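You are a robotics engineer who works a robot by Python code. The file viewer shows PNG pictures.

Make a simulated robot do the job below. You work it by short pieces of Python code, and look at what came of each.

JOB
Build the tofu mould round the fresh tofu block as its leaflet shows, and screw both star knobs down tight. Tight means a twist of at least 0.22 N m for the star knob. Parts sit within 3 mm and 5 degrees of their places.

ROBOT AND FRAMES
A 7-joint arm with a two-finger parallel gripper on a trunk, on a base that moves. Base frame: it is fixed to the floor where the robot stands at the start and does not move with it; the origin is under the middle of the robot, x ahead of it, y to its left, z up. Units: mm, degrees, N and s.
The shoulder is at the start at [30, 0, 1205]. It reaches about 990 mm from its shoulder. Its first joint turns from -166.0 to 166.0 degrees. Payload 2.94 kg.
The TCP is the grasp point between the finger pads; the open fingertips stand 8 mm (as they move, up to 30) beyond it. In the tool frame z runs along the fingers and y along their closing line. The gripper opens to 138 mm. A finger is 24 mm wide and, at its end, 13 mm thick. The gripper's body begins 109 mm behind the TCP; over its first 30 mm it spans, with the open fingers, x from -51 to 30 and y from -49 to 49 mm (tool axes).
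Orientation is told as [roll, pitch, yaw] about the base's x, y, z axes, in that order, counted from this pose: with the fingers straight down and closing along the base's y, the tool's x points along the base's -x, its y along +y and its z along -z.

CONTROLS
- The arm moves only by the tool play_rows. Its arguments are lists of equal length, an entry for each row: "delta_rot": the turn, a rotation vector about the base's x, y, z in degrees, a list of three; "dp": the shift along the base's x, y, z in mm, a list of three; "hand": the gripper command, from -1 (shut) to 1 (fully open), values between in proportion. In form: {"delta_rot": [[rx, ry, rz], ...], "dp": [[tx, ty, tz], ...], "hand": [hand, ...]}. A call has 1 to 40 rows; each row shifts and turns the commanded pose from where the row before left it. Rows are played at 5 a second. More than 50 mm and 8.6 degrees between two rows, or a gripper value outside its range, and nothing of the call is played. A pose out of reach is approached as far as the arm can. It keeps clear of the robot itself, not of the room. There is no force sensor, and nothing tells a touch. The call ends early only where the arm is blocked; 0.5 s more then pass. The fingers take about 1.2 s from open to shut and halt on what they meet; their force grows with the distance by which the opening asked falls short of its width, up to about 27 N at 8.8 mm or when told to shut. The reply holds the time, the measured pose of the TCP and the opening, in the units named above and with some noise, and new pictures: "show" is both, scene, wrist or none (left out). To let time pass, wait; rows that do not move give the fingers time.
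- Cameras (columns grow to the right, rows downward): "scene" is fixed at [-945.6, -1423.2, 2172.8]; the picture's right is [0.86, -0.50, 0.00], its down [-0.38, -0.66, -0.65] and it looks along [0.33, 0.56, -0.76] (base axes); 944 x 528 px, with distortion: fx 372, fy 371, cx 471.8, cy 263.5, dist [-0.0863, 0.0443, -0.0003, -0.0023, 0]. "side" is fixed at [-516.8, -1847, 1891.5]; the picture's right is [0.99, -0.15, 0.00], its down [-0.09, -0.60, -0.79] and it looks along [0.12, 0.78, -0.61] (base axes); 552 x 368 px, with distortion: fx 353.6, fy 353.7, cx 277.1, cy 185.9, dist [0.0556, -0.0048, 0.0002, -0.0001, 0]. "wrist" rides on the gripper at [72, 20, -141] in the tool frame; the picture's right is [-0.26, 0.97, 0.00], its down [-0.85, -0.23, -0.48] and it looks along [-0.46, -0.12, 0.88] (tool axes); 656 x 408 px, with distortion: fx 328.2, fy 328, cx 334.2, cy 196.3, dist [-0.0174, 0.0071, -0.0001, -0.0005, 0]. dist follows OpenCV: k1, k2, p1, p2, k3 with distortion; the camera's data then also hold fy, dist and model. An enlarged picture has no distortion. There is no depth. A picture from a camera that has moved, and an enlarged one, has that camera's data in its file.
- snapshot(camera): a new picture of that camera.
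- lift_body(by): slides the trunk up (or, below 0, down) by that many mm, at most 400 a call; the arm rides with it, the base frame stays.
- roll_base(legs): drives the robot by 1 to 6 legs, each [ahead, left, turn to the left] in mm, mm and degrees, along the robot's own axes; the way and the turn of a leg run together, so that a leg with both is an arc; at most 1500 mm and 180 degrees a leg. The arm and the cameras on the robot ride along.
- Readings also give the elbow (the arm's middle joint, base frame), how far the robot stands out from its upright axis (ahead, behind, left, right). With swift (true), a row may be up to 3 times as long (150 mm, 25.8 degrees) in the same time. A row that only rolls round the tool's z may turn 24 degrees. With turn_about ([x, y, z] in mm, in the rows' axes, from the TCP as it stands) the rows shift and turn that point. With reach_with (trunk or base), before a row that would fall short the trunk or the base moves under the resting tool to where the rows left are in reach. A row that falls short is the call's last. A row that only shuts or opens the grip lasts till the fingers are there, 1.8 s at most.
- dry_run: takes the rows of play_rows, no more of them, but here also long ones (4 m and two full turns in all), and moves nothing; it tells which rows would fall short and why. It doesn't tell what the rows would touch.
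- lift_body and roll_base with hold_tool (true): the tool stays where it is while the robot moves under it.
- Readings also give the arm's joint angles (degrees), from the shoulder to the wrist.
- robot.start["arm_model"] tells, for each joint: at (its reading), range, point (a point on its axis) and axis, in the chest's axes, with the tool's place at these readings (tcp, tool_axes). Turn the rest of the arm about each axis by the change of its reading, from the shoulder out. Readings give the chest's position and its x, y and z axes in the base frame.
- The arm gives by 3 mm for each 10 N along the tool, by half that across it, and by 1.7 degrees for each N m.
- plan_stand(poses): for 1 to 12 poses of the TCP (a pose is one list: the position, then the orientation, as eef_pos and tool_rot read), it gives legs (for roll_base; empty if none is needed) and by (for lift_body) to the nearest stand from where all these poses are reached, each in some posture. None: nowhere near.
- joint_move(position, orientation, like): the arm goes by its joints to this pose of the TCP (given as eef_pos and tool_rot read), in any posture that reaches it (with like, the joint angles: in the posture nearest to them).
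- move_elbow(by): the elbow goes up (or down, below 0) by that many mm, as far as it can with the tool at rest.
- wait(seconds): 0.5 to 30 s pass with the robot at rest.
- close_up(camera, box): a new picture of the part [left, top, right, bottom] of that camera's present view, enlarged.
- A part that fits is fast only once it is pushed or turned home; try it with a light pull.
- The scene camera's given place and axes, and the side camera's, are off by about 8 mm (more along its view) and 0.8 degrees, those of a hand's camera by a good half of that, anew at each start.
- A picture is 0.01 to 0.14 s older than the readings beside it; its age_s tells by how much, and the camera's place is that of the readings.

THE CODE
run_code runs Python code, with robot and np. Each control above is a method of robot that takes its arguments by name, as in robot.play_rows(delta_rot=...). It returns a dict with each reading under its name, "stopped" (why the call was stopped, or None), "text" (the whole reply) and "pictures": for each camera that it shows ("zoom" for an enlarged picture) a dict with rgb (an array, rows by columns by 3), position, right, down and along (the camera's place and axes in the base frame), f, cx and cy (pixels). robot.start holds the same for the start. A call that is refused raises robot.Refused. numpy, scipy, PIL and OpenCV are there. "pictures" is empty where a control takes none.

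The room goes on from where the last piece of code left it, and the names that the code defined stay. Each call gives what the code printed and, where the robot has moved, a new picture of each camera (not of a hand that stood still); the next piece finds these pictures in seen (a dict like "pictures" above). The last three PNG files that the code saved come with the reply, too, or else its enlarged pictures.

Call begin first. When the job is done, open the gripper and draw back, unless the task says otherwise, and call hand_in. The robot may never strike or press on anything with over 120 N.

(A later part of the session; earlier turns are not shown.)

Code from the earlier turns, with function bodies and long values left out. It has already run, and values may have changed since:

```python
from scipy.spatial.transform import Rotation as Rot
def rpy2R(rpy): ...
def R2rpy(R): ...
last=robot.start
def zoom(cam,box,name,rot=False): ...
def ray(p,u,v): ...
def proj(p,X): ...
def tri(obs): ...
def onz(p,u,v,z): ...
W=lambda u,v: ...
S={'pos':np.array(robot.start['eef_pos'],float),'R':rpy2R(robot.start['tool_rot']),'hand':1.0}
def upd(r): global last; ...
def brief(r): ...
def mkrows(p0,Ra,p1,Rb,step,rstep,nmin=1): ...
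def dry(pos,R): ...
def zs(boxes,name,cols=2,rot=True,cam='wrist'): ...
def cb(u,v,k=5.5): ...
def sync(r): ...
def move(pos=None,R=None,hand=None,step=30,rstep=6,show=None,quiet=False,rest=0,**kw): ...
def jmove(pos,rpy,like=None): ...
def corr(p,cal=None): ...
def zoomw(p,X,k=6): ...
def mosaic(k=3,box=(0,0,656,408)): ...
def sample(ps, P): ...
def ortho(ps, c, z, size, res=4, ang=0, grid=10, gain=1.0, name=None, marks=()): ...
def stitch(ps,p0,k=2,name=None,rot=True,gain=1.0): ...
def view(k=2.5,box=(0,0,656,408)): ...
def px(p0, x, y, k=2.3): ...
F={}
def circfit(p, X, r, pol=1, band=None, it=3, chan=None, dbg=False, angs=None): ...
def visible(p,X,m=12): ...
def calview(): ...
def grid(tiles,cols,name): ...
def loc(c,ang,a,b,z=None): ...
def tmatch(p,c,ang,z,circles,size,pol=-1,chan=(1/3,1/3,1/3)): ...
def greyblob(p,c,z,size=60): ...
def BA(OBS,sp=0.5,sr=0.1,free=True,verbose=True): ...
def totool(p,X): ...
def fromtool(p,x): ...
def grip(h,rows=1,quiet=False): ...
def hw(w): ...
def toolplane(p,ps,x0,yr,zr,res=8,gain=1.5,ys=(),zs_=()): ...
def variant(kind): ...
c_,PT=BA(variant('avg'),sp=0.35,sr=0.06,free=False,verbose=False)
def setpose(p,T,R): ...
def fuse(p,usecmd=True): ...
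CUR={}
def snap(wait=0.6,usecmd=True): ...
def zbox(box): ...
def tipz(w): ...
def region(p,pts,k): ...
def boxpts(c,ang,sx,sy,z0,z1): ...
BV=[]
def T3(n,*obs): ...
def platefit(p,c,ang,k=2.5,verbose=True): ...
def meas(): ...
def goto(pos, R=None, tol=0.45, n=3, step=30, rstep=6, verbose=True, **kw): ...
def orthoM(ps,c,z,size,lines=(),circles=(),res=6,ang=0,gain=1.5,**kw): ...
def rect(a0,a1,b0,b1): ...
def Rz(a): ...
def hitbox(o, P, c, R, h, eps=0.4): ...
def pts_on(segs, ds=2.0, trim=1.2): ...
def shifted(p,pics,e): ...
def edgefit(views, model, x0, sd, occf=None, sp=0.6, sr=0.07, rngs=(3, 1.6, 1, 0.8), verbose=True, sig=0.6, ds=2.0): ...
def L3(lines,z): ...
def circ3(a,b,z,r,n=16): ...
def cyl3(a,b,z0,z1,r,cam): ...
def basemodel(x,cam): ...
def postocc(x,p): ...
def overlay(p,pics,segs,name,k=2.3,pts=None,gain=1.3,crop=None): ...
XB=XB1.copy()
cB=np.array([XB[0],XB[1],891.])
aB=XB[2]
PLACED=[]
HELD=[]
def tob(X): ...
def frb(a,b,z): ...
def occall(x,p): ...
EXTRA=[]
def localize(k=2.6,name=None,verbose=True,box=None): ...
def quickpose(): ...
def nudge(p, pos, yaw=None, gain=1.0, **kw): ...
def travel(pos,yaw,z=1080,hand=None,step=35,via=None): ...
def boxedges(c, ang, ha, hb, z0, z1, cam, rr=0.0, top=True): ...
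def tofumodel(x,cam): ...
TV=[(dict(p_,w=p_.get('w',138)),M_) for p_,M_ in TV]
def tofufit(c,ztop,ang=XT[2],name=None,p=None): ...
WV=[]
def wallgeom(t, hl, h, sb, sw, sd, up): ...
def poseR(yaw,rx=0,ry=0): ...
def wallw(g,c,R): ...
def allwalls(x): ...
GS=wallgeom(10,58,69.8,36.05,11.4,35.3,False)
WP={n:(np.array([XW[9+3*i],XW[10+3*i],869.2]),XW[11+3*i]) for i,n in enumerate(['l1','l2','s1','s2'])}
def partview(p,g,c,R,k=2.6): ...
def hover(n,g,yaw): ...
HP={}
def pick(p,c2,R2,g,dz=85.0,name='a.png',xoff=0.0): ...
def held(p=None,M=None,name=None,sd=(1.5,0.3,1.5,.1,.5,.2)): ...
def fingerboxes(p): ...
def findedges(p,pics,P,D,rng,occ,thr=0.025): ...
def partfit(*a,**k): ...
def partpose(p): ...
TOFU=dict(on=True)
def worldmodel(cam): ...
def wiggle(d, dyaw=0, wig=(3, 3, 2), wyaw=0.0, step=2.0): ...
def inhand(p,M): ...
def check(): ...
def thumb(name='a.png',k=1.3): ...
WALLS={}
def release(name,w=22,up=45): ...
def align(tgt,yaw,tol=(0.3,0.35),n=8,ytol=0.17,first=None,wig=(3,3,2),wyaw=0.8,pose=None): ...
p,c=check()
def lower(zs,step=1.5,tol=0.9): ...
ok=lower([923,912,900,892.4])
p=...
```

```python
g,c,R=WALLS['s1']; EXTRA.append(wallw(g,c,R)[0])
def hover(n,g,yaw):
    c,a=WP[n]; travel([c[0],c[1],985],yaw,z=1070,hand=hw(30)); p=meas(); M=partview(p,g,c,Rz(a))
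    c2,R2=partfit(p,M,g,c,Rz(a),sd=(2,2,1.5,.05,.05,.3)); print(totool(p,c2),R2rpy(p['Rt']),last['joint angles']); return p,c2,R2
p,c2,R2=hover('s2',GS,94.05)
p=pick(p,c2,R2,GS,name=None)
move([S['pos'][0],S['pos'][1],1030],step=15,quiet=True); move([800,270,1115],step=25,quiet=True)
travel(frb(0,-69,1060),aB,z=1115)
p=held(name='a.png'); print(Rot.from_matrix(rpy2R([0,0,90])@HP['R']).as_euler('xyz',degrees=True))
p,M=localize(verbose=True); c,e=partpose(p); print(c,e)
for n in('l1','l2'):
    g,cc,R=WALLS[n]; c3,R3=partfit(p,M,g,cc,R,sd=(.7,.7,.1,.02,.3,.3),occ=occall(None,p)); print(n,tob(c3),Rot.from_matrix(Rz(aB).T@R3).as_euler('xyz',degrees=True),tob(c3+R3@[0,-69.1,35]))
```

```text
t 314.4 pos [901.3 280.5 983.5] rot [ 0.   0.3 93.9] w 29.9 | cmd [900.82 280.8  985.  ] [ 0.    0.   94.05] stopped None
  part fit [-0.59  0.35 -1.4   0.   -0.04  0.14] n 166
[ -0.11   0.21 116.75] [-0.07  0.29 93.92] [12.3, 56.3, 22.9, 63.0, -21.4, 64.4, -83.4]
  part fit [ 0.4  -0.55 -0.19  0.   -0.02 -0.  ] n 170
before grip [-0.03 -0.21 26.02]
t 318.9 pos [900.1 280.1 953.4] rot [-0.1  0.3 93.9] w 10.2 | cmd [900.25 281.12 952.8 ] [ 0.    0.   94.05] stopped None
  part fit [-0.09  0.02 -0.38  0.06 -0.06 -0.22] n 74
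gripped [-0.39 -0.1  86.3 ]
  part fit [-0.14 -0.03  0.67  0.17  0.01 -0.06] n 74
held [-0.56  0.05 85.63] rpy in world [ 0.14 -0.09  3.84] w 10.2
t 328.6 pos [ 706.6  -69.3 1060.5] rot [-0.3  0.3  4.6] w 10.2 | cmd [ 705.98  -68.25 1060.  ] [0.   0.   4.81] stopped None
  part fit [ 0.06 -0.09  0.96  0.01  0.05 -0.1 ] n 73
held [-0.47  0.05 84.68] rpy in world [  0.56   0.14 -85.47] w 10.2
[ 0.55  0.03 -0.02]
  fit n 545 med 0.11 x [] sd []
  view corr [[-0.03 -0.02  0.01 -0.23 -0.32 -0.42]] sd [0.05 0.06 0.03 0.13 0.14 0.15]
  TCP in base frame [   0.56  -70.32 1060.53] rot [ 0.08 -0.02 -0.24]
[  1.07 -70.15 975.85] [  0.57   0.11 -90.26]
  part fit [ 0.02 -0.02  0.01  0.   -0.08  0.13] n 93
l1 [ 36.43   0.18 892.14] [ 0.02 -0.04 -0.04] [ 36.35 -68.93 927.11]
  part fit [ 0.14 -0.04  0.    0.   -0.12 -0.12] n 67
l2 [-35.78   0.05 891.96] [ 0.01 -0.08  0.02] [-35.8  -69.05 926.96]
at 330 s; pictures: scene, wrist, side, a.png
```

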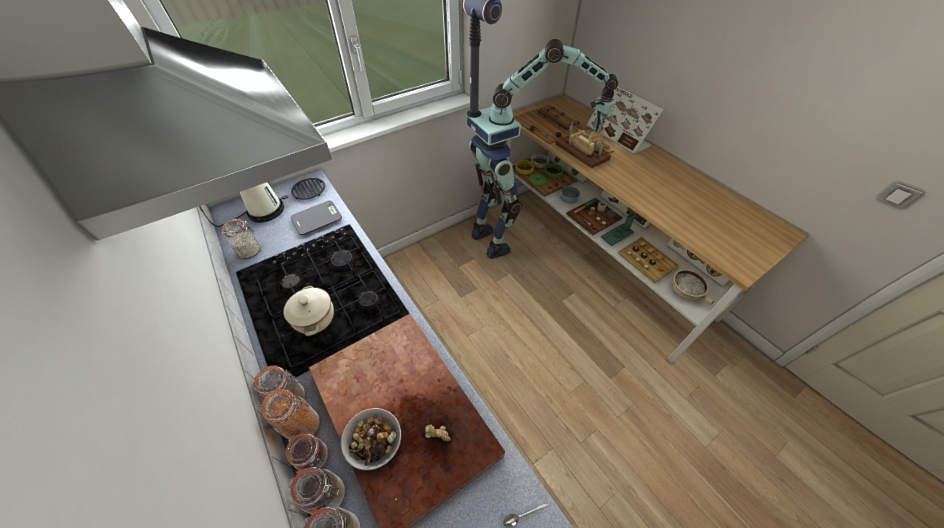

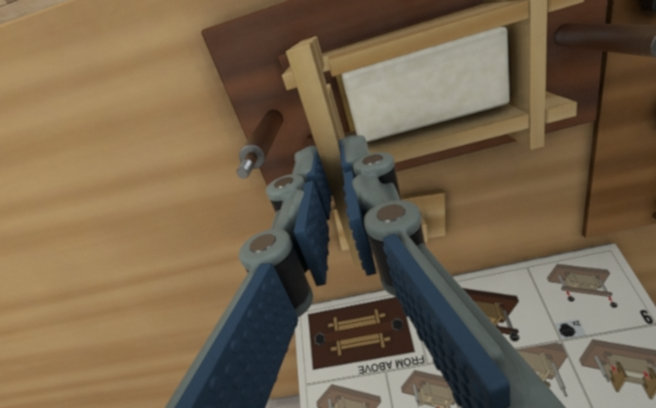

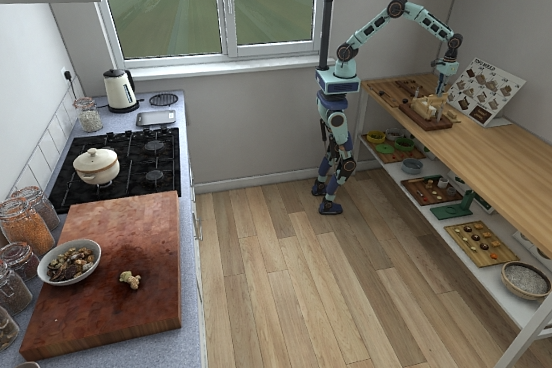

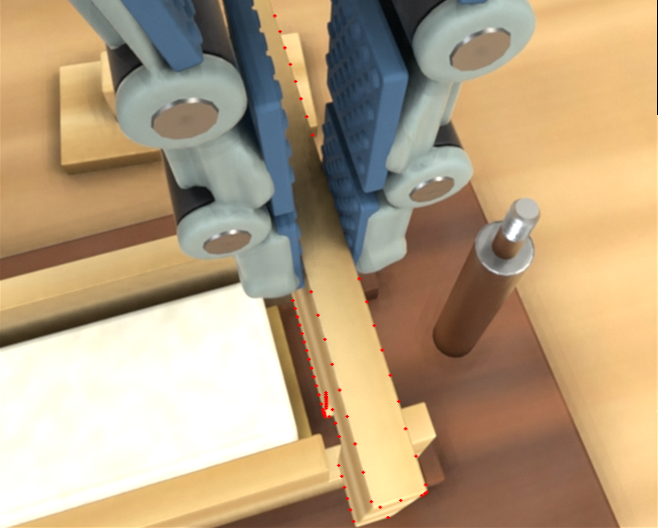

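```python
HP['t']=np.array([-0.25,0.05,85.4]); HP['R']=rpy2R([0,0,90]).T@Rot.from_euler('x',0.3,degrees=True).as_matrix()
c,e=partpose(p)
nudge(p,p['tcp']+[0,0,966-c[2]],step=5)
p=align([0.27,-69.0,966],-90,tol=(0.4,0.5),ytol=0.25)
c,e=partpose(p)
move(S['pos']+[0,0,929.5-c[2]],step=3,quiet=True); p,c=check()
p=align([0.27,-69.0,929.5],-90,tol=(0.35,0.3),ytol=0.3,first=p,wig=(0,1.5,1.5),wyaw=0)
thumb(k=0.8)
```

```text
TCP in base frame [   0.87  -70.41 1051.17] rot [ 0.06 -0.01 -0.26]
  part [  1.14 -70.27 965.77] [  0.31   0.06 -90.26] err [-0.87  1.27  0.23] 0.26
  TCP in base frame [   0.76  -69.06 1051.85] rot [ 0.14 -0.02  0.07]
  part [  1.05 -68.8  966.45] [  0.32   0.14 -89.93] err [-0.78 -0.2  -0.45] -0.07
  TCP in base frame [   0.67  -69.28 1050.8 ] rot [ 0.14 -0.08  0.11]
  part [  1.05 -69.02 965.4 ] [  0.38   0.14 -89.89] err [-0.78  0.02  0.6 ] -0.11
  TCP in base frame [  -0.13  -69.89 1051.93] rot [ 0.11 -0.03 -0.4 ]
  part [  0.16 -69.68 966.53] [  0.33   0.11 -90.4 ] err [ 0.11  0.68 -0.53] 0.4
  TCP in base frame [   0.24  -69.71 1051.17] rot [ 0.13 -0.07  0.11]
  part [  0.6  -69.46 965.77] [  0.37   0.13 -89.89] err [-0.33  0.46  0.23] -0.11
  TCP in base frame [  -0.04  -69.08 1014.32] rot [ 0.14 -0.06  0.11]
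  part [  0.31 -68.81 928.92] [  0.36   0.14 -89.89]
  part fit [ 0.08 -0.03  0.54 -0.02  0.03 -0.1 ] n 73
  part [  0.31 -68.81 928.92] [  0.36   0.14 -89.89] err [-0.04 -0.19  0.58] -0.11
at 346 s; pictures: scene, wrist, side, a.png
```

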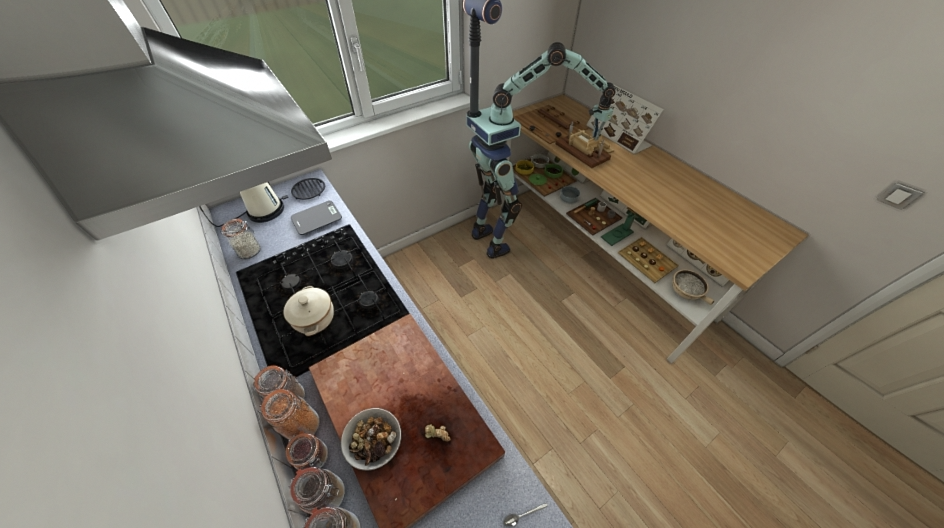

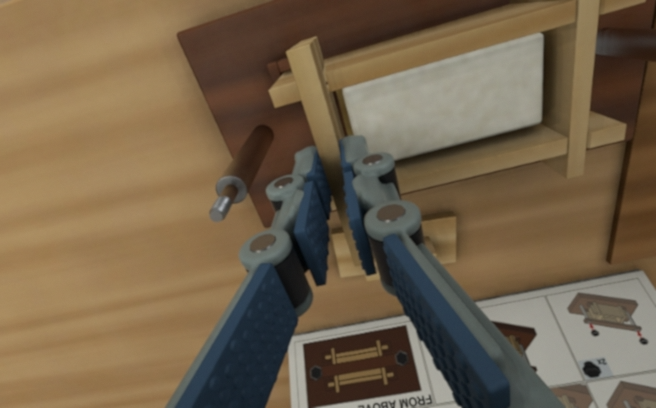

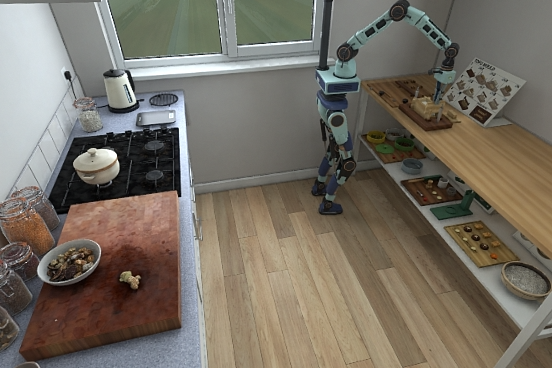

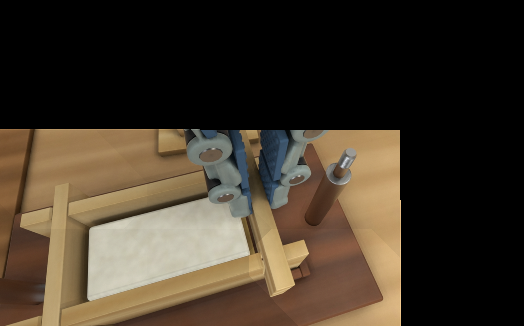

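```python
ok=lower([923,912,900,892.4])
assert ok
p=release('s2'); g,c,R=WALLS['s2']; EXTRA.append(wallw(g,c,R)[0])
move(frb(-20,0,1090),[0,0,aB],hand=1,step=25,quiet=True)
r=upd(robot.roll_base(legs=[[6,-170,0]],hold_tool=True)); print(r['robot x, y, heading'],r['stopped'],r['eef_pos'],r['tool_rot'],r['joint angles']); sync(r)
move(frb(20,0,1070),[0,0,aB],quiet=True)
p,M=localize(); LV=[(p,M+region(p,boxpts([862,-33,0],-1.5,80,140,860,905),3.5))]; stitch(LV[0][1],p,2,'a.png');
```

```text
TCP in base frame [   0.16  -69.19 1008.77] rot [ 0.18 -0.1   0.13]
  part [  0.57 -68.87 923.37] [  0.4    0.18 -89.87]
  part fit [ 0.11 -0.04  0.15 -0.03  0.02 -0.08] n 74
  TCP in base frame [ -0.11 -68.81 997.58] rot [ 0.19 -0.07  0.11]
  part [  0.25 -68.48 912.18] [  0.37   0.19 -89.89]
  part fit [ 0.14 -1.38 -0.08 -1.92  0.02 -0.27] n 79
  TCP in base frame [ -0.12 -69.14 984.81] rot [ 0.2  -0.09  0.12]
  part [  0.27 -68.79 899.42] [  0.39   0.2  -89.88]
  part fit [ 0.2  -1.12 -0.35  0.83 -0.08 -0.07] n 69
  TCP in base frame [  0.17 -69.23 977.97] rot [ 0.2  -0.07  0.12]
  part [  0.53 -68.88 892.57] [  0.37   0.2  -89.88]
  part fit [ 0.12 -0.08  0.12  0.06 -0.02 -0.06] n 60
  TCP in base frame [  -0.05  -69.12 1023.26] rot [ 0.16 -0.06  0.12]
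  part fit [ 0.17 -0.6   0.35  0.    0.58 -0.19] n 111
s2 [ -0.07 -68.35 892.75] [  0.     0.58 -90.06]
[239.2, 118.0, 0.2] None [680.4, -4.0, 1090.4] [0.1, 0.4, 4.2] [22.9, 15.9, 7.8, 110.8, -2.8, 53.9, -18.1]
  fit n 925 med 0.12 x [] sd []
  view corr [[ 0.13 -0.05  0.05  1.42 -0.39 -0.61]] sd [0.05 0.05 0.02 0.11 0.13 0.13]
  TCP in base frame [  20.84    0.95 1068.34] rot [-0.    0.3  -0.03]
at 365 s; pictures: scene, wrist, side, a.png
```

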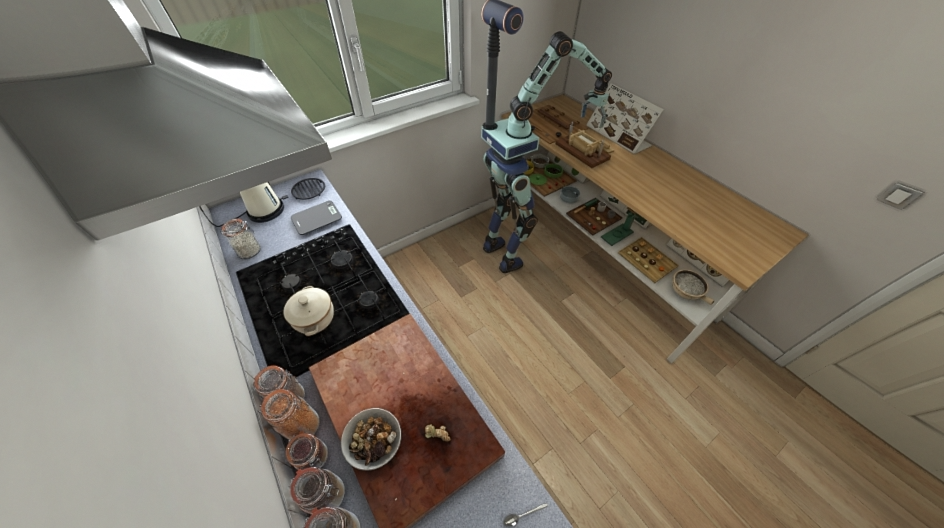

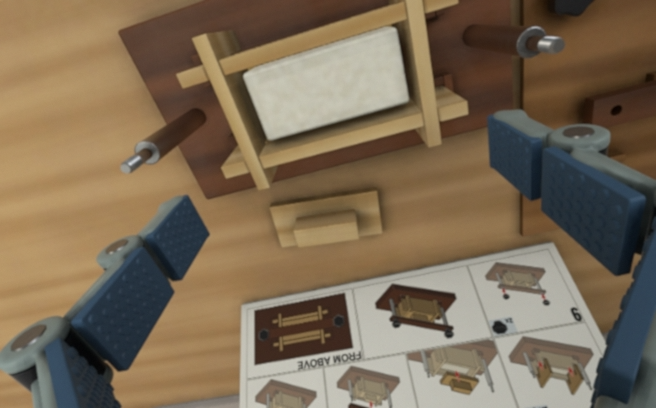

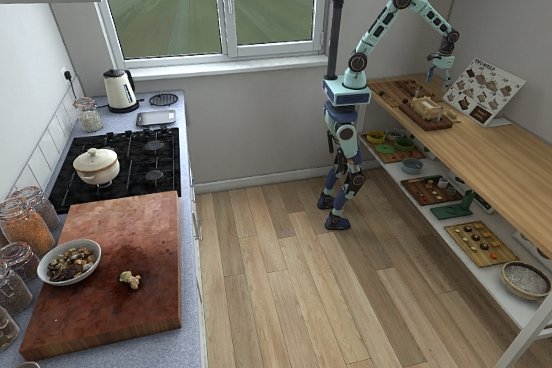

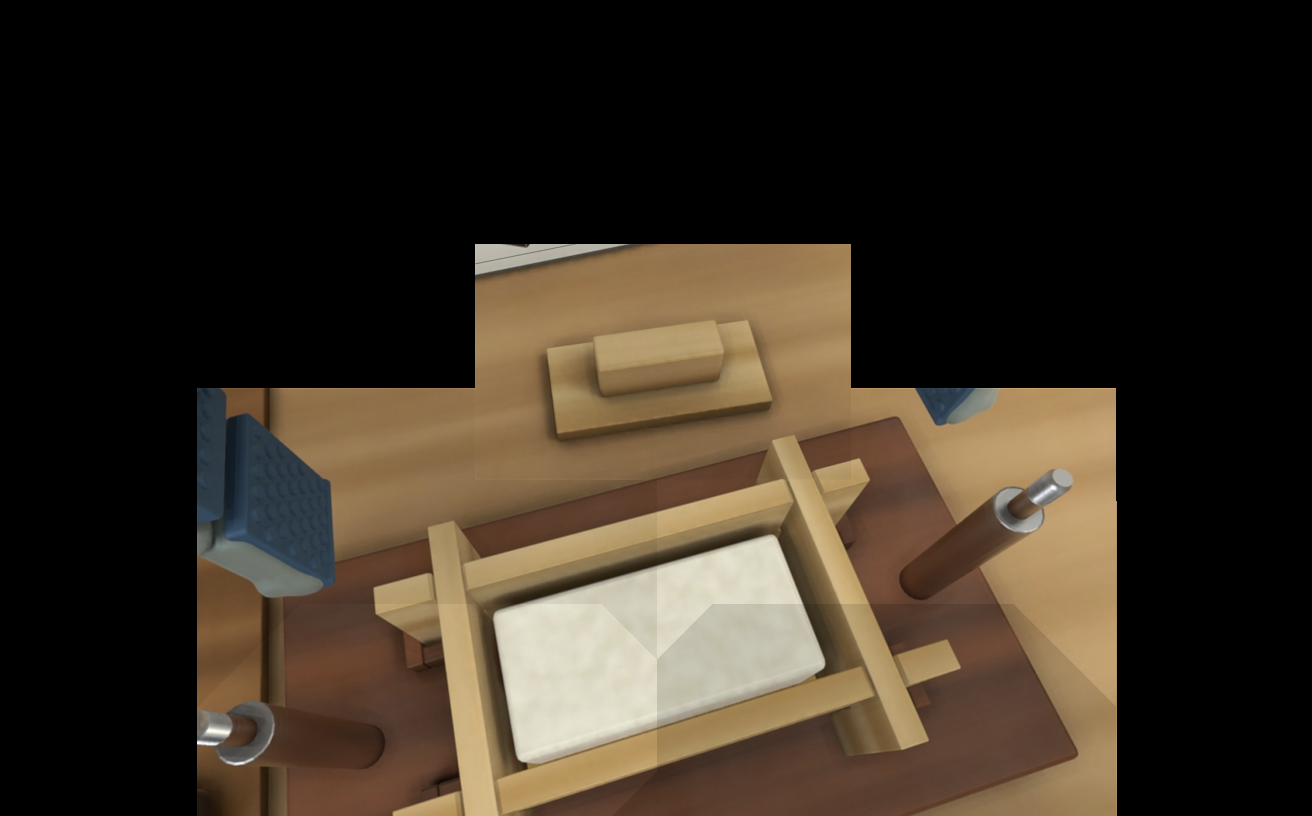

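```python
def refitwalls(p,M):
    out={}
    for n in WALLS:
        g,cc,R=WALLS[n]; c3,R3=partfit(p,M,g,cc,R,sd=(.7,.7,.4,.05,.4,.3),occ=occall(None,p),rngs=(1.5,1,0.7)); out[n]=(g,c3,R3)
        print(n,'bottom',tob(c3),'top',tob(c3+R3@[0,0,70]),Rot.from_matrix(Rz(aB).T@R3).as_euler('xyz',degrees=True))
    return out
W2=refitwalls(p,M)
def lidmodel(x,cam):
    return np.concatenate([boxedges(x[:2],x[2],x[3],x[4],x[5],x[6],cam,0.5),boxedges(x[:2],x[2],x[7],x[8],x[6],x[9],cam,x[10])])
def lidocc(x,p): return [(np.array([x[0],x[1],(x[6]+x[9])/2]),Rz(x[2]),np.array([x[7]-1,x[8]-1,(x[9]-x[6])/2-1]),0)]
BV=[(dict(p_,w=138),M_) for p_,M_ in BV]
cL=(F['lidFL']+F['lidBR'])/2; print(cL)
XL,vs,dbg=edgefit(BV[:2]+LV,lidmodel,[cL[0],cL[1],-1.7,30,63,861,870.5,12,35,901,2],[2,2,1,1,1,3,3,2,2,3,1],lidocc,rngs=(4,3,1.6,1,.8))
overlay(*vs[1],lidmodel(XL,vs[1][0]['position']),'a.png',k=3,crop=[125,40,250,185])
```

```text
part fit [ 0.04 -0.01  0.21 -0.    0.02  0.13] n 177
l1 bottom [ 36.32   0.19 892.34] top [ 36.39   0.17 962.34] [ 0.02  0.06 -0.05]
  part fit [ 0.11  0.04  0.08 -0.   -0.07 -0.14] n 131
l2 bottom [-35.87   0.13 892.04] top [-35.9    0.12 962.04] [ 0.   -0.03  0.01]
  part fit [ 0.    0.42  0.06  0.   -0.   -0.17] n 68
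s1 bottom [  0.86  69.03 892.64] top [  0.84  68.9  962.64] [  0.02   0.11 -90.06]
  part fit [ 0.07  0.1  -0.21  0.01 -0.31 -0.05] n 108
s2 bottom [  0.03 -68.8  892.54] top [  0.02 -69.12 962.54] [  0.01   0.27 -90.12]
[861.66 -32.66 868.79]
  fit n 747 med 0.12 x [861.01 -32.72  -1.18  29.74  62.84 859.52 870.52  12.43  35.36 899.98   2.75] sd [0.82 0.39 0.08 0.13 0.22 1.23 1.19 0.18 0.16 1.1  0.5 ]
  view corr [[-0.01 -0.   -0.01  0.18 -0.34 -0.04]
 [-0.    0.01 -0.   -0.19  0.09  0.24]
 [ 0.02  0.    0.    0.06  0.26 -0.09]] sd [0.06 0.06 0.06 0.47 0.44 0.46]
at 365 s; pictures: a.png
```

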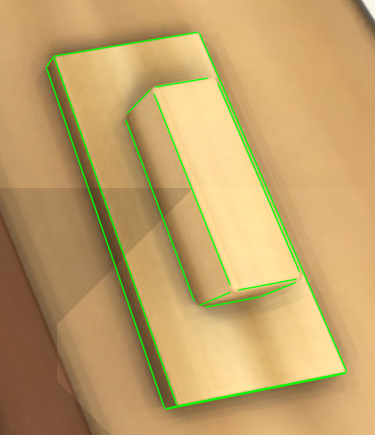

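```python
WALLS.update(W2)
EXTRA[:]=[wallw(*WALLS[n])[0] for n in WALLS]
PLACED[2:]=[b for n in WALLS for b in wallw(*WALLS[n])[1]]
def lidgeom():
    def bx(ha,hb,z0,z1,bottom=True):
        sg=L3(rect(-ha,ha,-hb,hb),z1)+(L3(rect(-ha,ha,-hb,hb),z0) if bottom else [])
        if bottom: sg+=[[[s*ha,t*hb,z0],[s*ha,t*hb,z1]] for s in(-1,1) for t in(-1,1)]
        return sg
    return np.array(bx(29.7,62.8,0,10.3),float),[((0,0,5.15),(29.7,62.8,5.15)),((0,0,25.3),(12.4,35.3,15))]
GLID=lidgeom()
cL=np.array([XL[0],XL[1],860.2]); aL=XL[2]
travel([cL[0],cL[1],950],aL+90,z=1070,hand=hw(44)); print(last['joint angles'])
p=meas(); M=partview(p,GLID,cL,Rz(aL)); c2,R2=partfit(p,M,GLID,cL,Rz(aL),sd=(2,2,2,.05,.05,.3),name='b.png'); print(totool(p,c2))
nudge(p,c2+[0,0,51.5],step=8)
p=meas(); M=partview(p,GLID,c2,R2,2.3); c2,R2=partfit(p,M,GLID,c2,R2,sd=(2,2,2,.05,.05,.3)); t=totool(p,c2); print('before grip',t)
if abs(t[1])>0.6: move(S['pos']+p['Rt']@[0,t[1]*0.8,0],quiet=True)
grip(hw(30),2,quiet=True); grip(hw(12),3)
p=meas(); M=partview(p,GLID,c2,R2,2.3); c2,R2=partfit(p,M,GLID,c2,R2,sd=(2,2,1.5,.1,.1,.3)); HP.update(t=totool(p,c2),R=p['Rt'].T@R2,g=GLID); print(HP['t'])
move(S['pos']+[0,0,40],step=6,quiet=True)
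p=held(name='a.png')
```

```text
t 369.4 pos [860.2 -31.1 948.1] rot [ 0.1  0.2 88.9] w 43.6 | cmd [861.01 -32.72 950.  ] [ 0.    0.   88.82] stopped None
[26.1, 54.5, 20.9, 72.9, -20.6, 56.3, -90.8]
  part fit [-1.25  0.58  0.64  0.01  0.    0.02] n 98
[ 0.96 -0.08 87.43]
  part fit [-0.04 -1.15  0.15  0.01  0.    0.04] n 91
before grip [ 0.32 -0.   51.38]
t 374.3 pos [859.6 -32.6 911.6] rot [ 0.   0.2 88.9] w 23.9 | cmd [859.78 -32.11 912.34] [ 0.    0.   88.82] stopped None
  part fit [-0.07  0.02 -0.11  0.04  0.01  0.02] n 82
[ 0.29  0.07 51.43]
  part fit [ 0.01 -0.03 -0.39  0.39  0.01 -0.01] n 82
held [ 0.25  0.06 51.82] rpy in world [ 0.46  0.03 -1.08] w 23.9
at 377 s; pictures: scene, wrist, side, b.png, a.png
```

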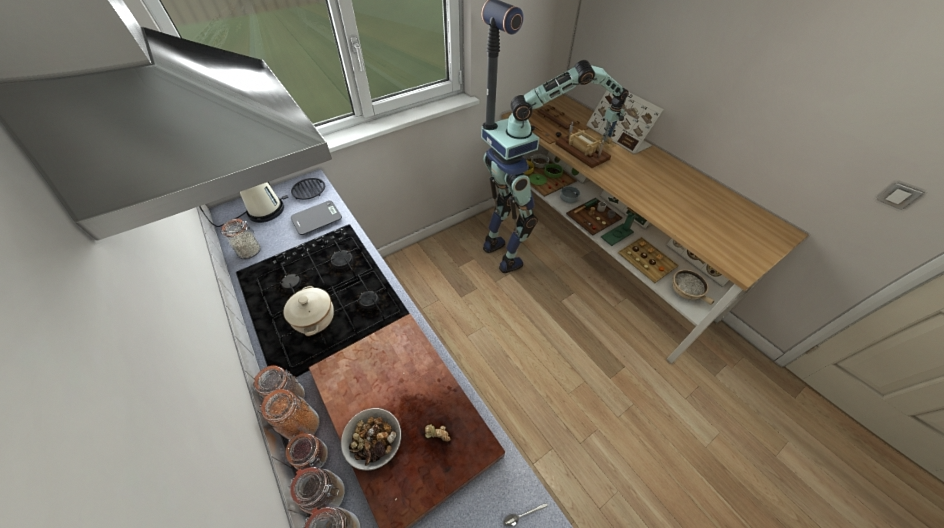

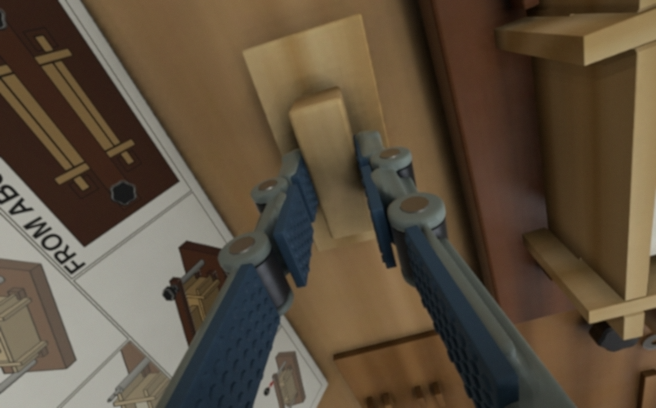

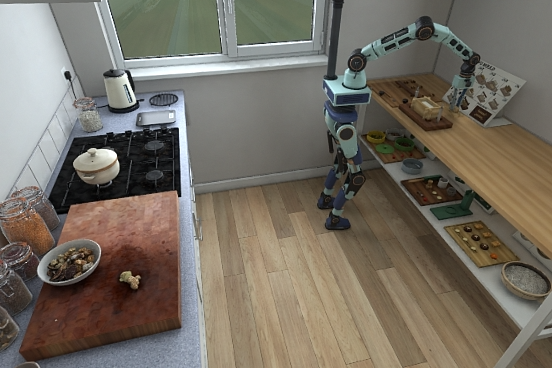

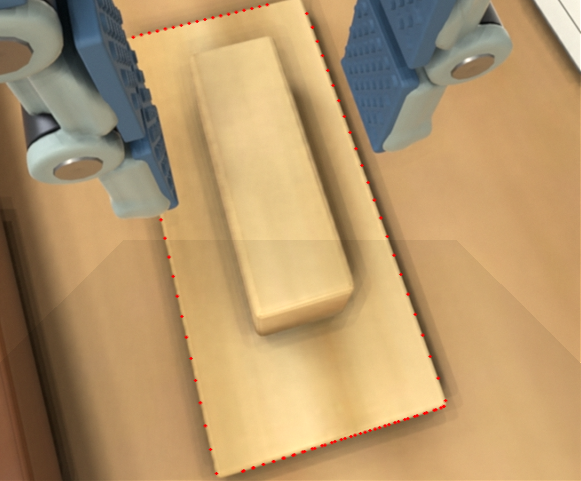

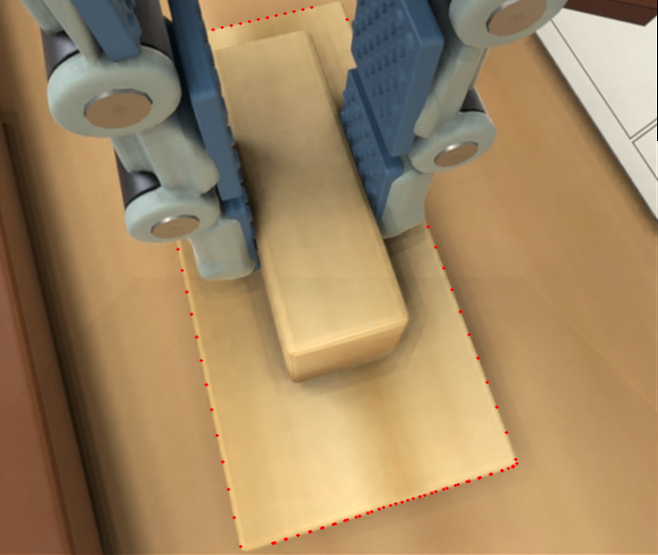

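```python
HP['t']=np.array([0.27,0.06,51.6])
travel(frb(0.2,0,1025),aB+90,z=1075,step=25)
p=align([0.23,-0.1,966],0,tol=(0.45,0.45),ytol=0.25)
thumb()
```

```text
t 381.5 pos [ 700.     1.9 1024.5] rot [-0.3  0.2 95. ] w 23.9 | cmd [ 700.39    0.53 1025.  ] [ 0.    0.   94.81] stopped None
  TCP in base frame [   0.85    0.65 1024.66] rot [-0.29  0.03 90.1 ]
  part [  1.05   0.35 973.06] [ 0.56 -0.23  0.08] err [-0.82 -0.45 -7.06] -0.08
  TCP in base frame [   0.28   -0.4  1017.9 ] rot [-0.2   0.06 89.94]
  part [  0.4   -0.73 966.3 ] [ 0.54 -0.13 -0.08] err [-0.17  0.63 -0.3 ] 0.08
  TCP in base frame [   0.36   -0.54 1017.28] rot [-0.23  0.05 90.46]
  part [  0.51  -0.86 965.68] [ 0.55 -0.16  0.44] err [-0.28  0.76  0.32] -0.44
  TCP in base frame [  -0.14    0.17 1017.52] rot [-0.2   0.04 89.98]
  part [ -0.02  -0.13 965.92] [ 0.56 -0.14 -0.03] err [0.25 0.03 0.08] 0.03
at 390 s; pictures: scene, wrist, side, a.png
```

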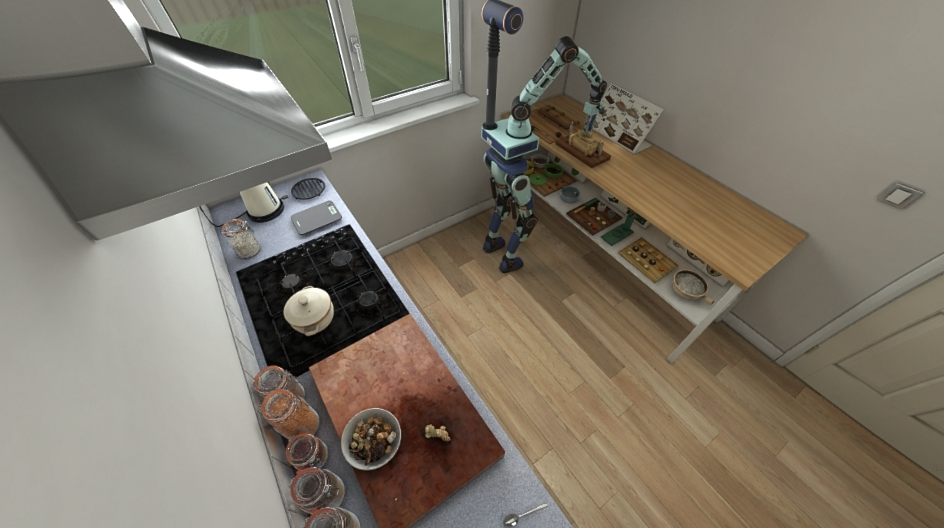

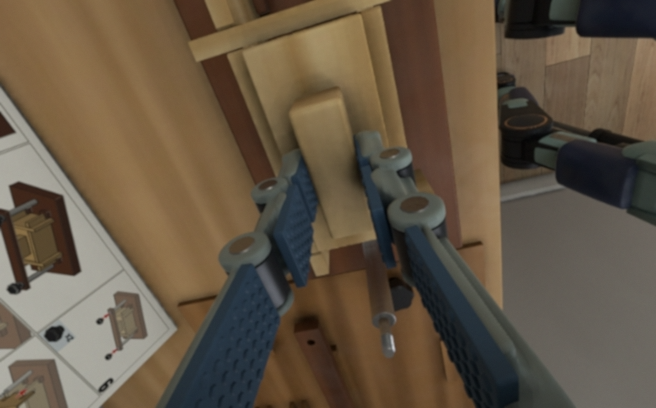

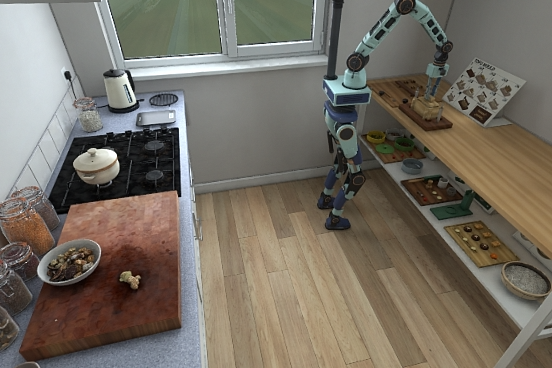

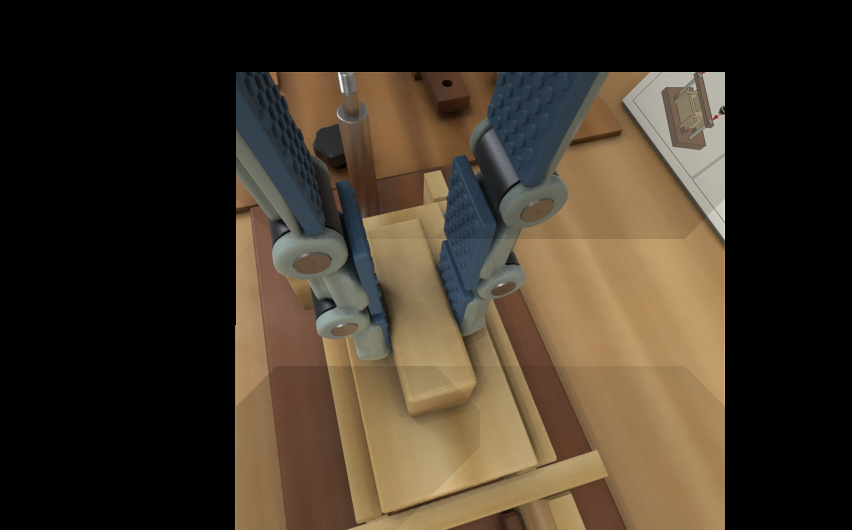

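```python
TOFU['on']=False
p=CUR['p']; c,e=partpose(p)
for z in (959.5,951,945.3):
    move(S['pos']+[0,0,z-c[2]],step=1.5,quiet=True)
    p,M=localize(verbose=False); c,e=partpose(p); print('  part',c,e)
    assert c[2]-z<0.9
grip(hw(34),3,quiet=True); HELD[:]=[]
move(S['pos']+[0,0,60],step=8,quiet=True)
move(frb(-10,0,1080),[0,0,aB],hand=1,rstep=8,quiet=True)
PLACED.extend(wallw(GLID,frb(0,0,944.7),Rz(aB))[1])
p,M=localize(verbose=False)
def lidm(x,cam): return boxedges(frb(x[0],x[1],0),aB+x[2],12.4,35.3,x[3]-29.5,x[3],cam,2.7)
x,vs,dbg=edgefit([(p,M)],lidm,[0,0,0,985],[1,1,.5,2],sp=0.001,sr=0.001)
overlay(p,M,lidm(x,p['position']),'a.png',k=2)
```

```text
TCP in base frame [   0.22   -0.02 1010.8 ] rot [-0.23  0.03 89.97]
  part [  0.36  -0.32 959.2 ] [ 0.57 -0.16 -0.04]
  TCP in base frame [  -0.47    0.26 1002.6 ] rot [-0.25  0.   89.97]
  part [ -0.3   -0.01 951.  ] [ 0.6  -0.18 -0.05]
  TCP in base frame [ -0.31   0.14 997.05] rot [-0.2   0.02 89.96]
  part [ -0.19  -0.15 945.45] [ 0.58 -0.14 -0.06]
  TCP in base frame [ -10.03   -0.55 1080.69] rot [ 0.01 -0.24  0.17]
  fit n 108 med 0.21 x [  0.03  -0.42   0.09 984.66] sd [0.24 0.13 0.3  0.74]
at 402 s; pictures: scene, wrist, side, a.png
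```

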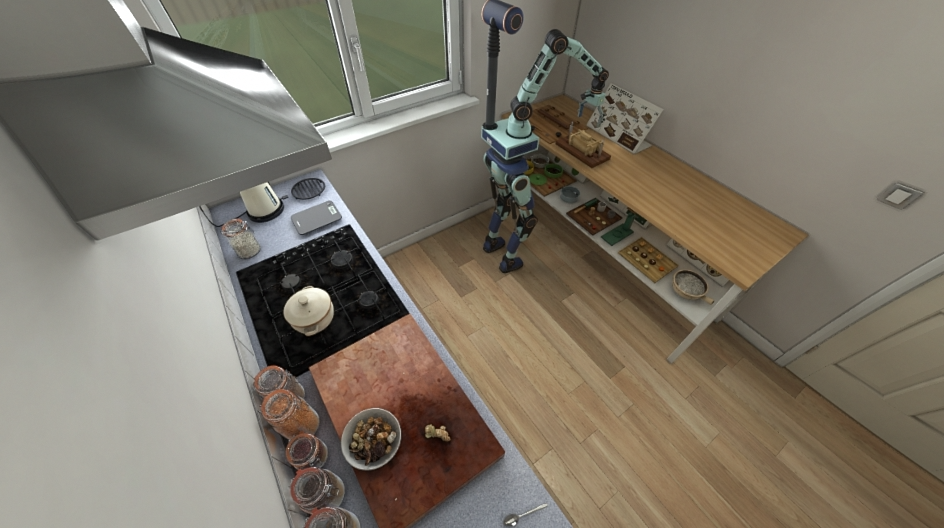

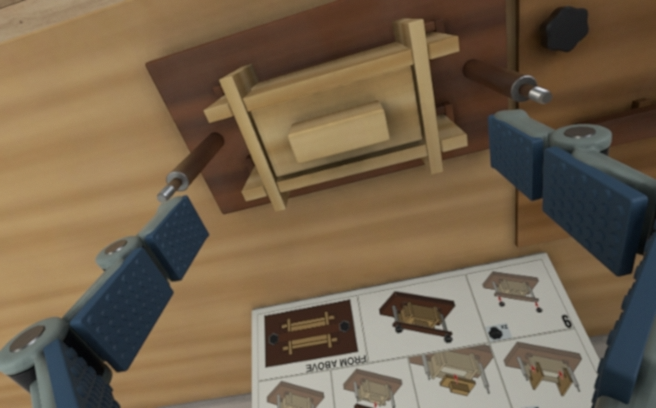

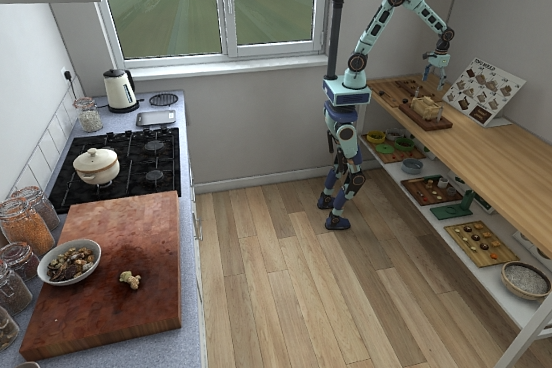

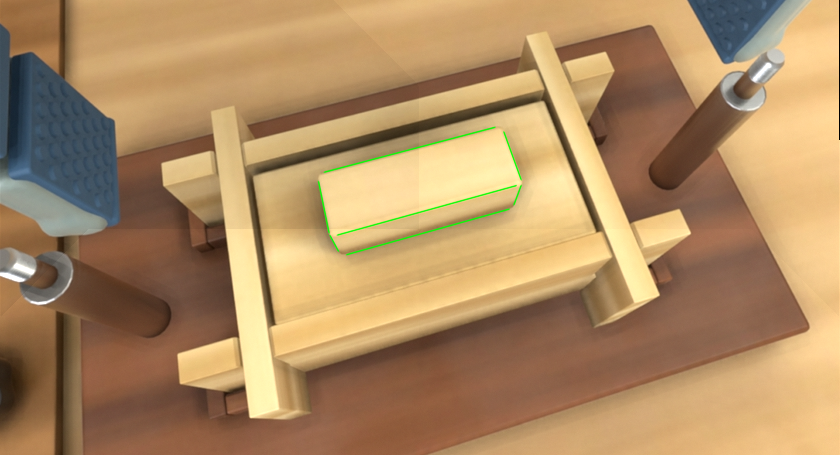

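```python
SV=[]
def studviews(p,M):
    ex=[zoomw(p,frb(0,s*127.3,1000),5) for s in(-1,1) if visible(p,frb(0,s*127.3,1012),5)]
    SV.append((p,M+ex)); return ex
studviews(p,M)
for pos,yaw in((frb(-20,60,1075),aB),(frb(-20,-70,1075),aB),(frb(0,-60,1075),aB-70),(frb(0,0,1075),aB+10),(frb(0,70,1075),aB+90)):
    move(pos,[0,0,yaw],rstep=8,quiet=True); p,M=localize(verbose=False); ex=studviews(p,M)
def studm(x,cam):
    R=Rz(aB); c=cB*[1,1,0]; cl=R.T@(cam-c); sg=[]
    for a,b in(x[0:2],x[2:4]):
        sg+=circ3(a,b,x[4],x[5])+cyl3(a,b,x[4]-60,x[4]-2,x[5],cl)+cyl3(a,b,x[4]+16,x[4]+24,x[6],cl)+circ3(a,b,x[7],x[8],12)
    return np.array(sg)@R.T+c
XS,vs,dbg=edgefit(SV,studm,[0,127.3,0,-127.3,986,8.3,4,1013,2.9],[1,1,1,1,1.5,.4,.3,2,.5],None,sp=0.15,sr=0.04,rngs=(1.5,1,0.6),ds=1.5,sig=0.3)
p,M=vs[-1]; u,v=proj(p,frb(0,127,1000))[0]
overlay(p,M,studm(XS,p['position']),'a.png',k=5,crop=[u-45,v-50,u+45,v+50],gain=1)
def barm(x,cam):
    sg=boxedges(x[:2],x[2],x[3],x[4],x[5],x[6],cam,0.7)
    return np.concatenate([sg,np.array(circ3(0,x[7],x[6],x[8])+circ3(0,-x[7],x[6],x[8]))@Rz(x[2]).T+[x[0],x[1],0]])
cR=(PT['barL']+PT['barR'])/2
XR,vs,dbg=edgefit([TV[0],TV[1]]+WV,barm,[cR[0],cR[1],4.1,15,148,878,892.5,127.2,5],[1,1,.3,2,3,3,1,1,.5],None,rngs=(4,2.5,1.5,1,.8))
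overlay(*vs[2],barm(XR,vs[2][0]['position']),'b.png',k=2.3,crop=[190,40,520,180])
```

```text
TCP in base frame [ -19.4    59.88 1075.28] rot [ 0.03 -0.25  0.21]
  TCP in base frame [ -20.22  -70.62 1075.45] rot [-0.2   0.09  0.17]
  TCP in base frame [  -0.23  -60.56 1075.64] rot [ -0.08   0.02 -69.85]
  TCP in base frame [   0.15   -0.22 1075.28] rot [-0.14  0.12 10.14]
  TCP in base frame [   0.47   70.62 1075.4 ] rot [-0.16 -0.07 89.96]
  fit n 700 med 0.05 x [  -0.21  127.26   -0.14 -127.46  986.53    8.43    3.97 1013.56    2.95] sd [0.12 0.18 0.12 0.2  0.32 0.02 0.05 0.29 0.04]
  view corr [[-0.01  0.01  0.01  0.02 -0.01 -0.02]
 [-0.01 -0.01 -0.01  0.01  0.03 -0.01]
 [ 0.    0.   -0.01  0.01 -0.04  0.04]
 [ 0.01  0.   -0.   -0.06  0.04 -0.02]
 [-0.    0.02  0.01  0.01  0.03  0.04]
 [-0.01  0.   -0.    0.02 -0.04 -0.04]] sd [0.03 0.03 0.03 0.09 0.11 0.11]
  fit n 413 med 0.09 x [769.65 386.95   4.08  15.   148.25 879.05 892.99 127.29   4.72] sd [0.37 0.35 0.05 0.06 0.31 0.62 0.57 0.26 0.08]
  view corr [[ 0.03 -0.    0.02  0.19  0.55  0.09]
 [ 0.02  0.01  0.02 -0.33  0.55  0.12]
 [-0.03 -0.02  0.01  0.41 -0.49 -0.01]
 [-0.05  0.01  0.   -0.28 -0.58 -0.42]] sd [0.06 0.07 0.05 0.46 0.42 0.43]
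at 415 s; pictures: scene, wrist, side, a.png, b.png
```

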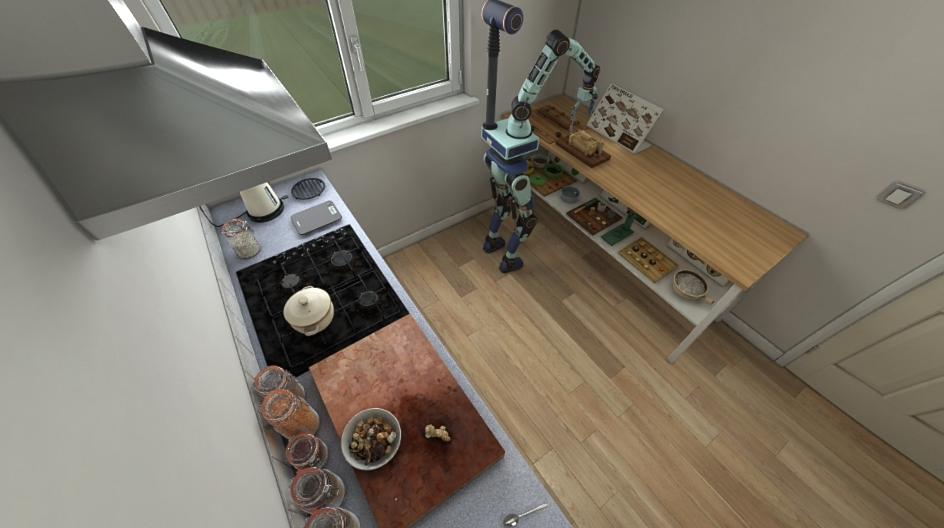

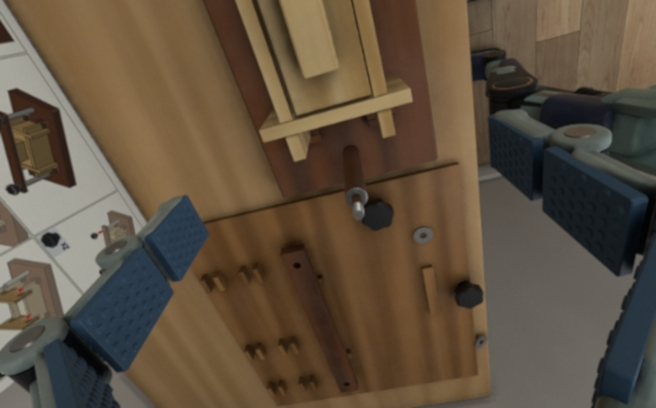

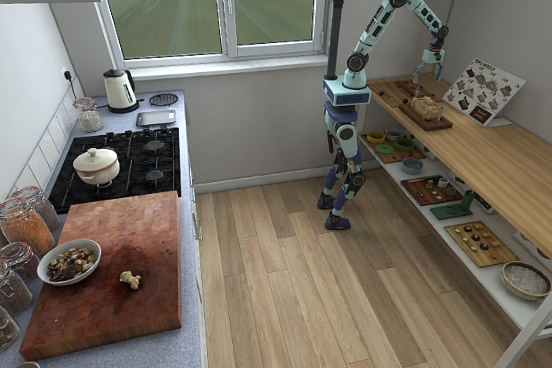

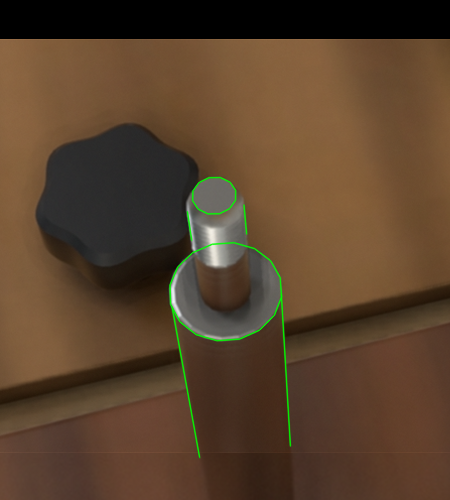

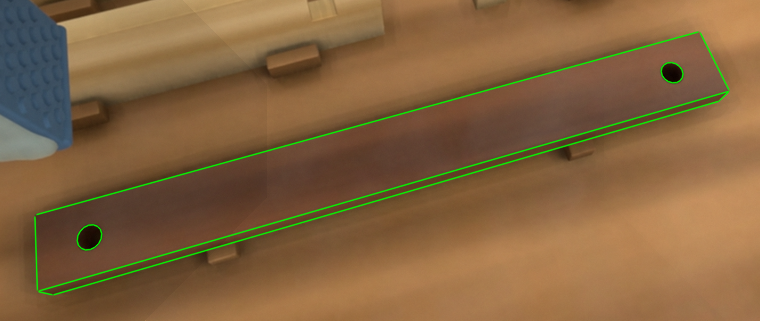

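```python
XB[13]=127.35; XB[14]=8.43; XB[15]=986.5; XB[16]=3.97
STUD={1:frb(-0.2,127.27,1013.56),-1:frb(-0.15,-127.43,1013.56)}
EXTRA.append(np.array(circ3(-0.2,127.27,1013.56,2.95,12)+circ3(-0.15,-127.43,1013.56,2.95,12))@Rz(aB).T+cB*[1,1,0])
GBAR=(np.array(L3(rect(-14.9,14.9,-148.1,148.1),13.8)+circ3(0,127.3,14,4.75)+circ3(0,-127.3,14,4.75),float),[((0,0,7),(15,148.25,7))])
cR=np.array([XR[0],XR[1],879.0]); aR=XR[2]
travel([cR[0],cR[1],960],aR+90,z=1075,hand=hw(52))
p=meas(); M=partview(p,GBAR,cR,Rz(aR)); c2,R2=partfit(p,M,GBAR,cR,Rz(aR),sd=(1.5,1.5,1,.05,.05,.3),name='b.png'); print(totool(p,c2))
nudge(p,c2+[0,0,25],step=8)
p=meas(); M=partview(p,GBAR,c2,R2,2.3); c2,R2=partfit(p,M,GBAR,c2,R2,sd=(1.5,1.5,1,.05,.05,.3)); t=totool(p,c2); print('before grip',t)
if abs(t[1])>0.6: move(S['pos']+p['Rt']@[0,t[1]*0.8,0],quiet=True)
grip(hw(36),2,quiet=True); grip(-1,3)
p=meas(); M=partview(p,GBAR,c2,R2,2.3); c2,R2=partfit(p,M,GBAR,c2,R2,sd=(1.5,1.5,1,.1,.1,.3)); HP.update(t=totool(p,c2),R=p['Rt'].T@R2,g=GBAR); print(HP['t'],Rot.from_matrix(rpy2R([0,0,90])@HP['R']).as_euler('xyz',degrees=True)); pg,Mg=p,M
move(S['pos']+[0,0,40],step=6,quiet=True)
p=held(name='a.png'); print(Rot.from_matrix(rpy2R([0,0,90])@HP['R']).as_euler('xyz',degrees=True))
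```

```text
t 418.3 pos [769.5 387.4 959.3] rot [ 0.1  0.  94. ] w 52.4 | cmd [769.65 386.95 960.  ] [ 0.    0.   94.08] stopped None
  part fit [-0.17 -0.68  1.03 -0.   -0.   -0.11] n 58
[ 2.22 -0.01 80.25]
  part fit [-0.73 -1.24  0.17 -0.01 -0.    0.02] n 62
before grip [ 0.89  0.45 24.45]
t 423.2 pos [769.3 385.5 904.9] rot [ 0.  0. 94.] w 29.9 | cmd [769.53 386.26 905.03] [ 0.    0.   94.08] stopped None
  part fit [-0.08 -0.39  0.34 -0.01 -0.    0.02] n 52
[ 1.22  0.47 24.16] [-0.08  0.03 -0.05]
  part fit [ 0.25  1.14 -0.92  0.05  0.01  0.03] n 52
held [ 0.08  0.22 25.08] rpy in world [0.01 0.05 4.06] w 29.9
[-0.03  0.04 -0.02]
at 426 s; pictures: scene, wrist, side, b.png, a.png
```

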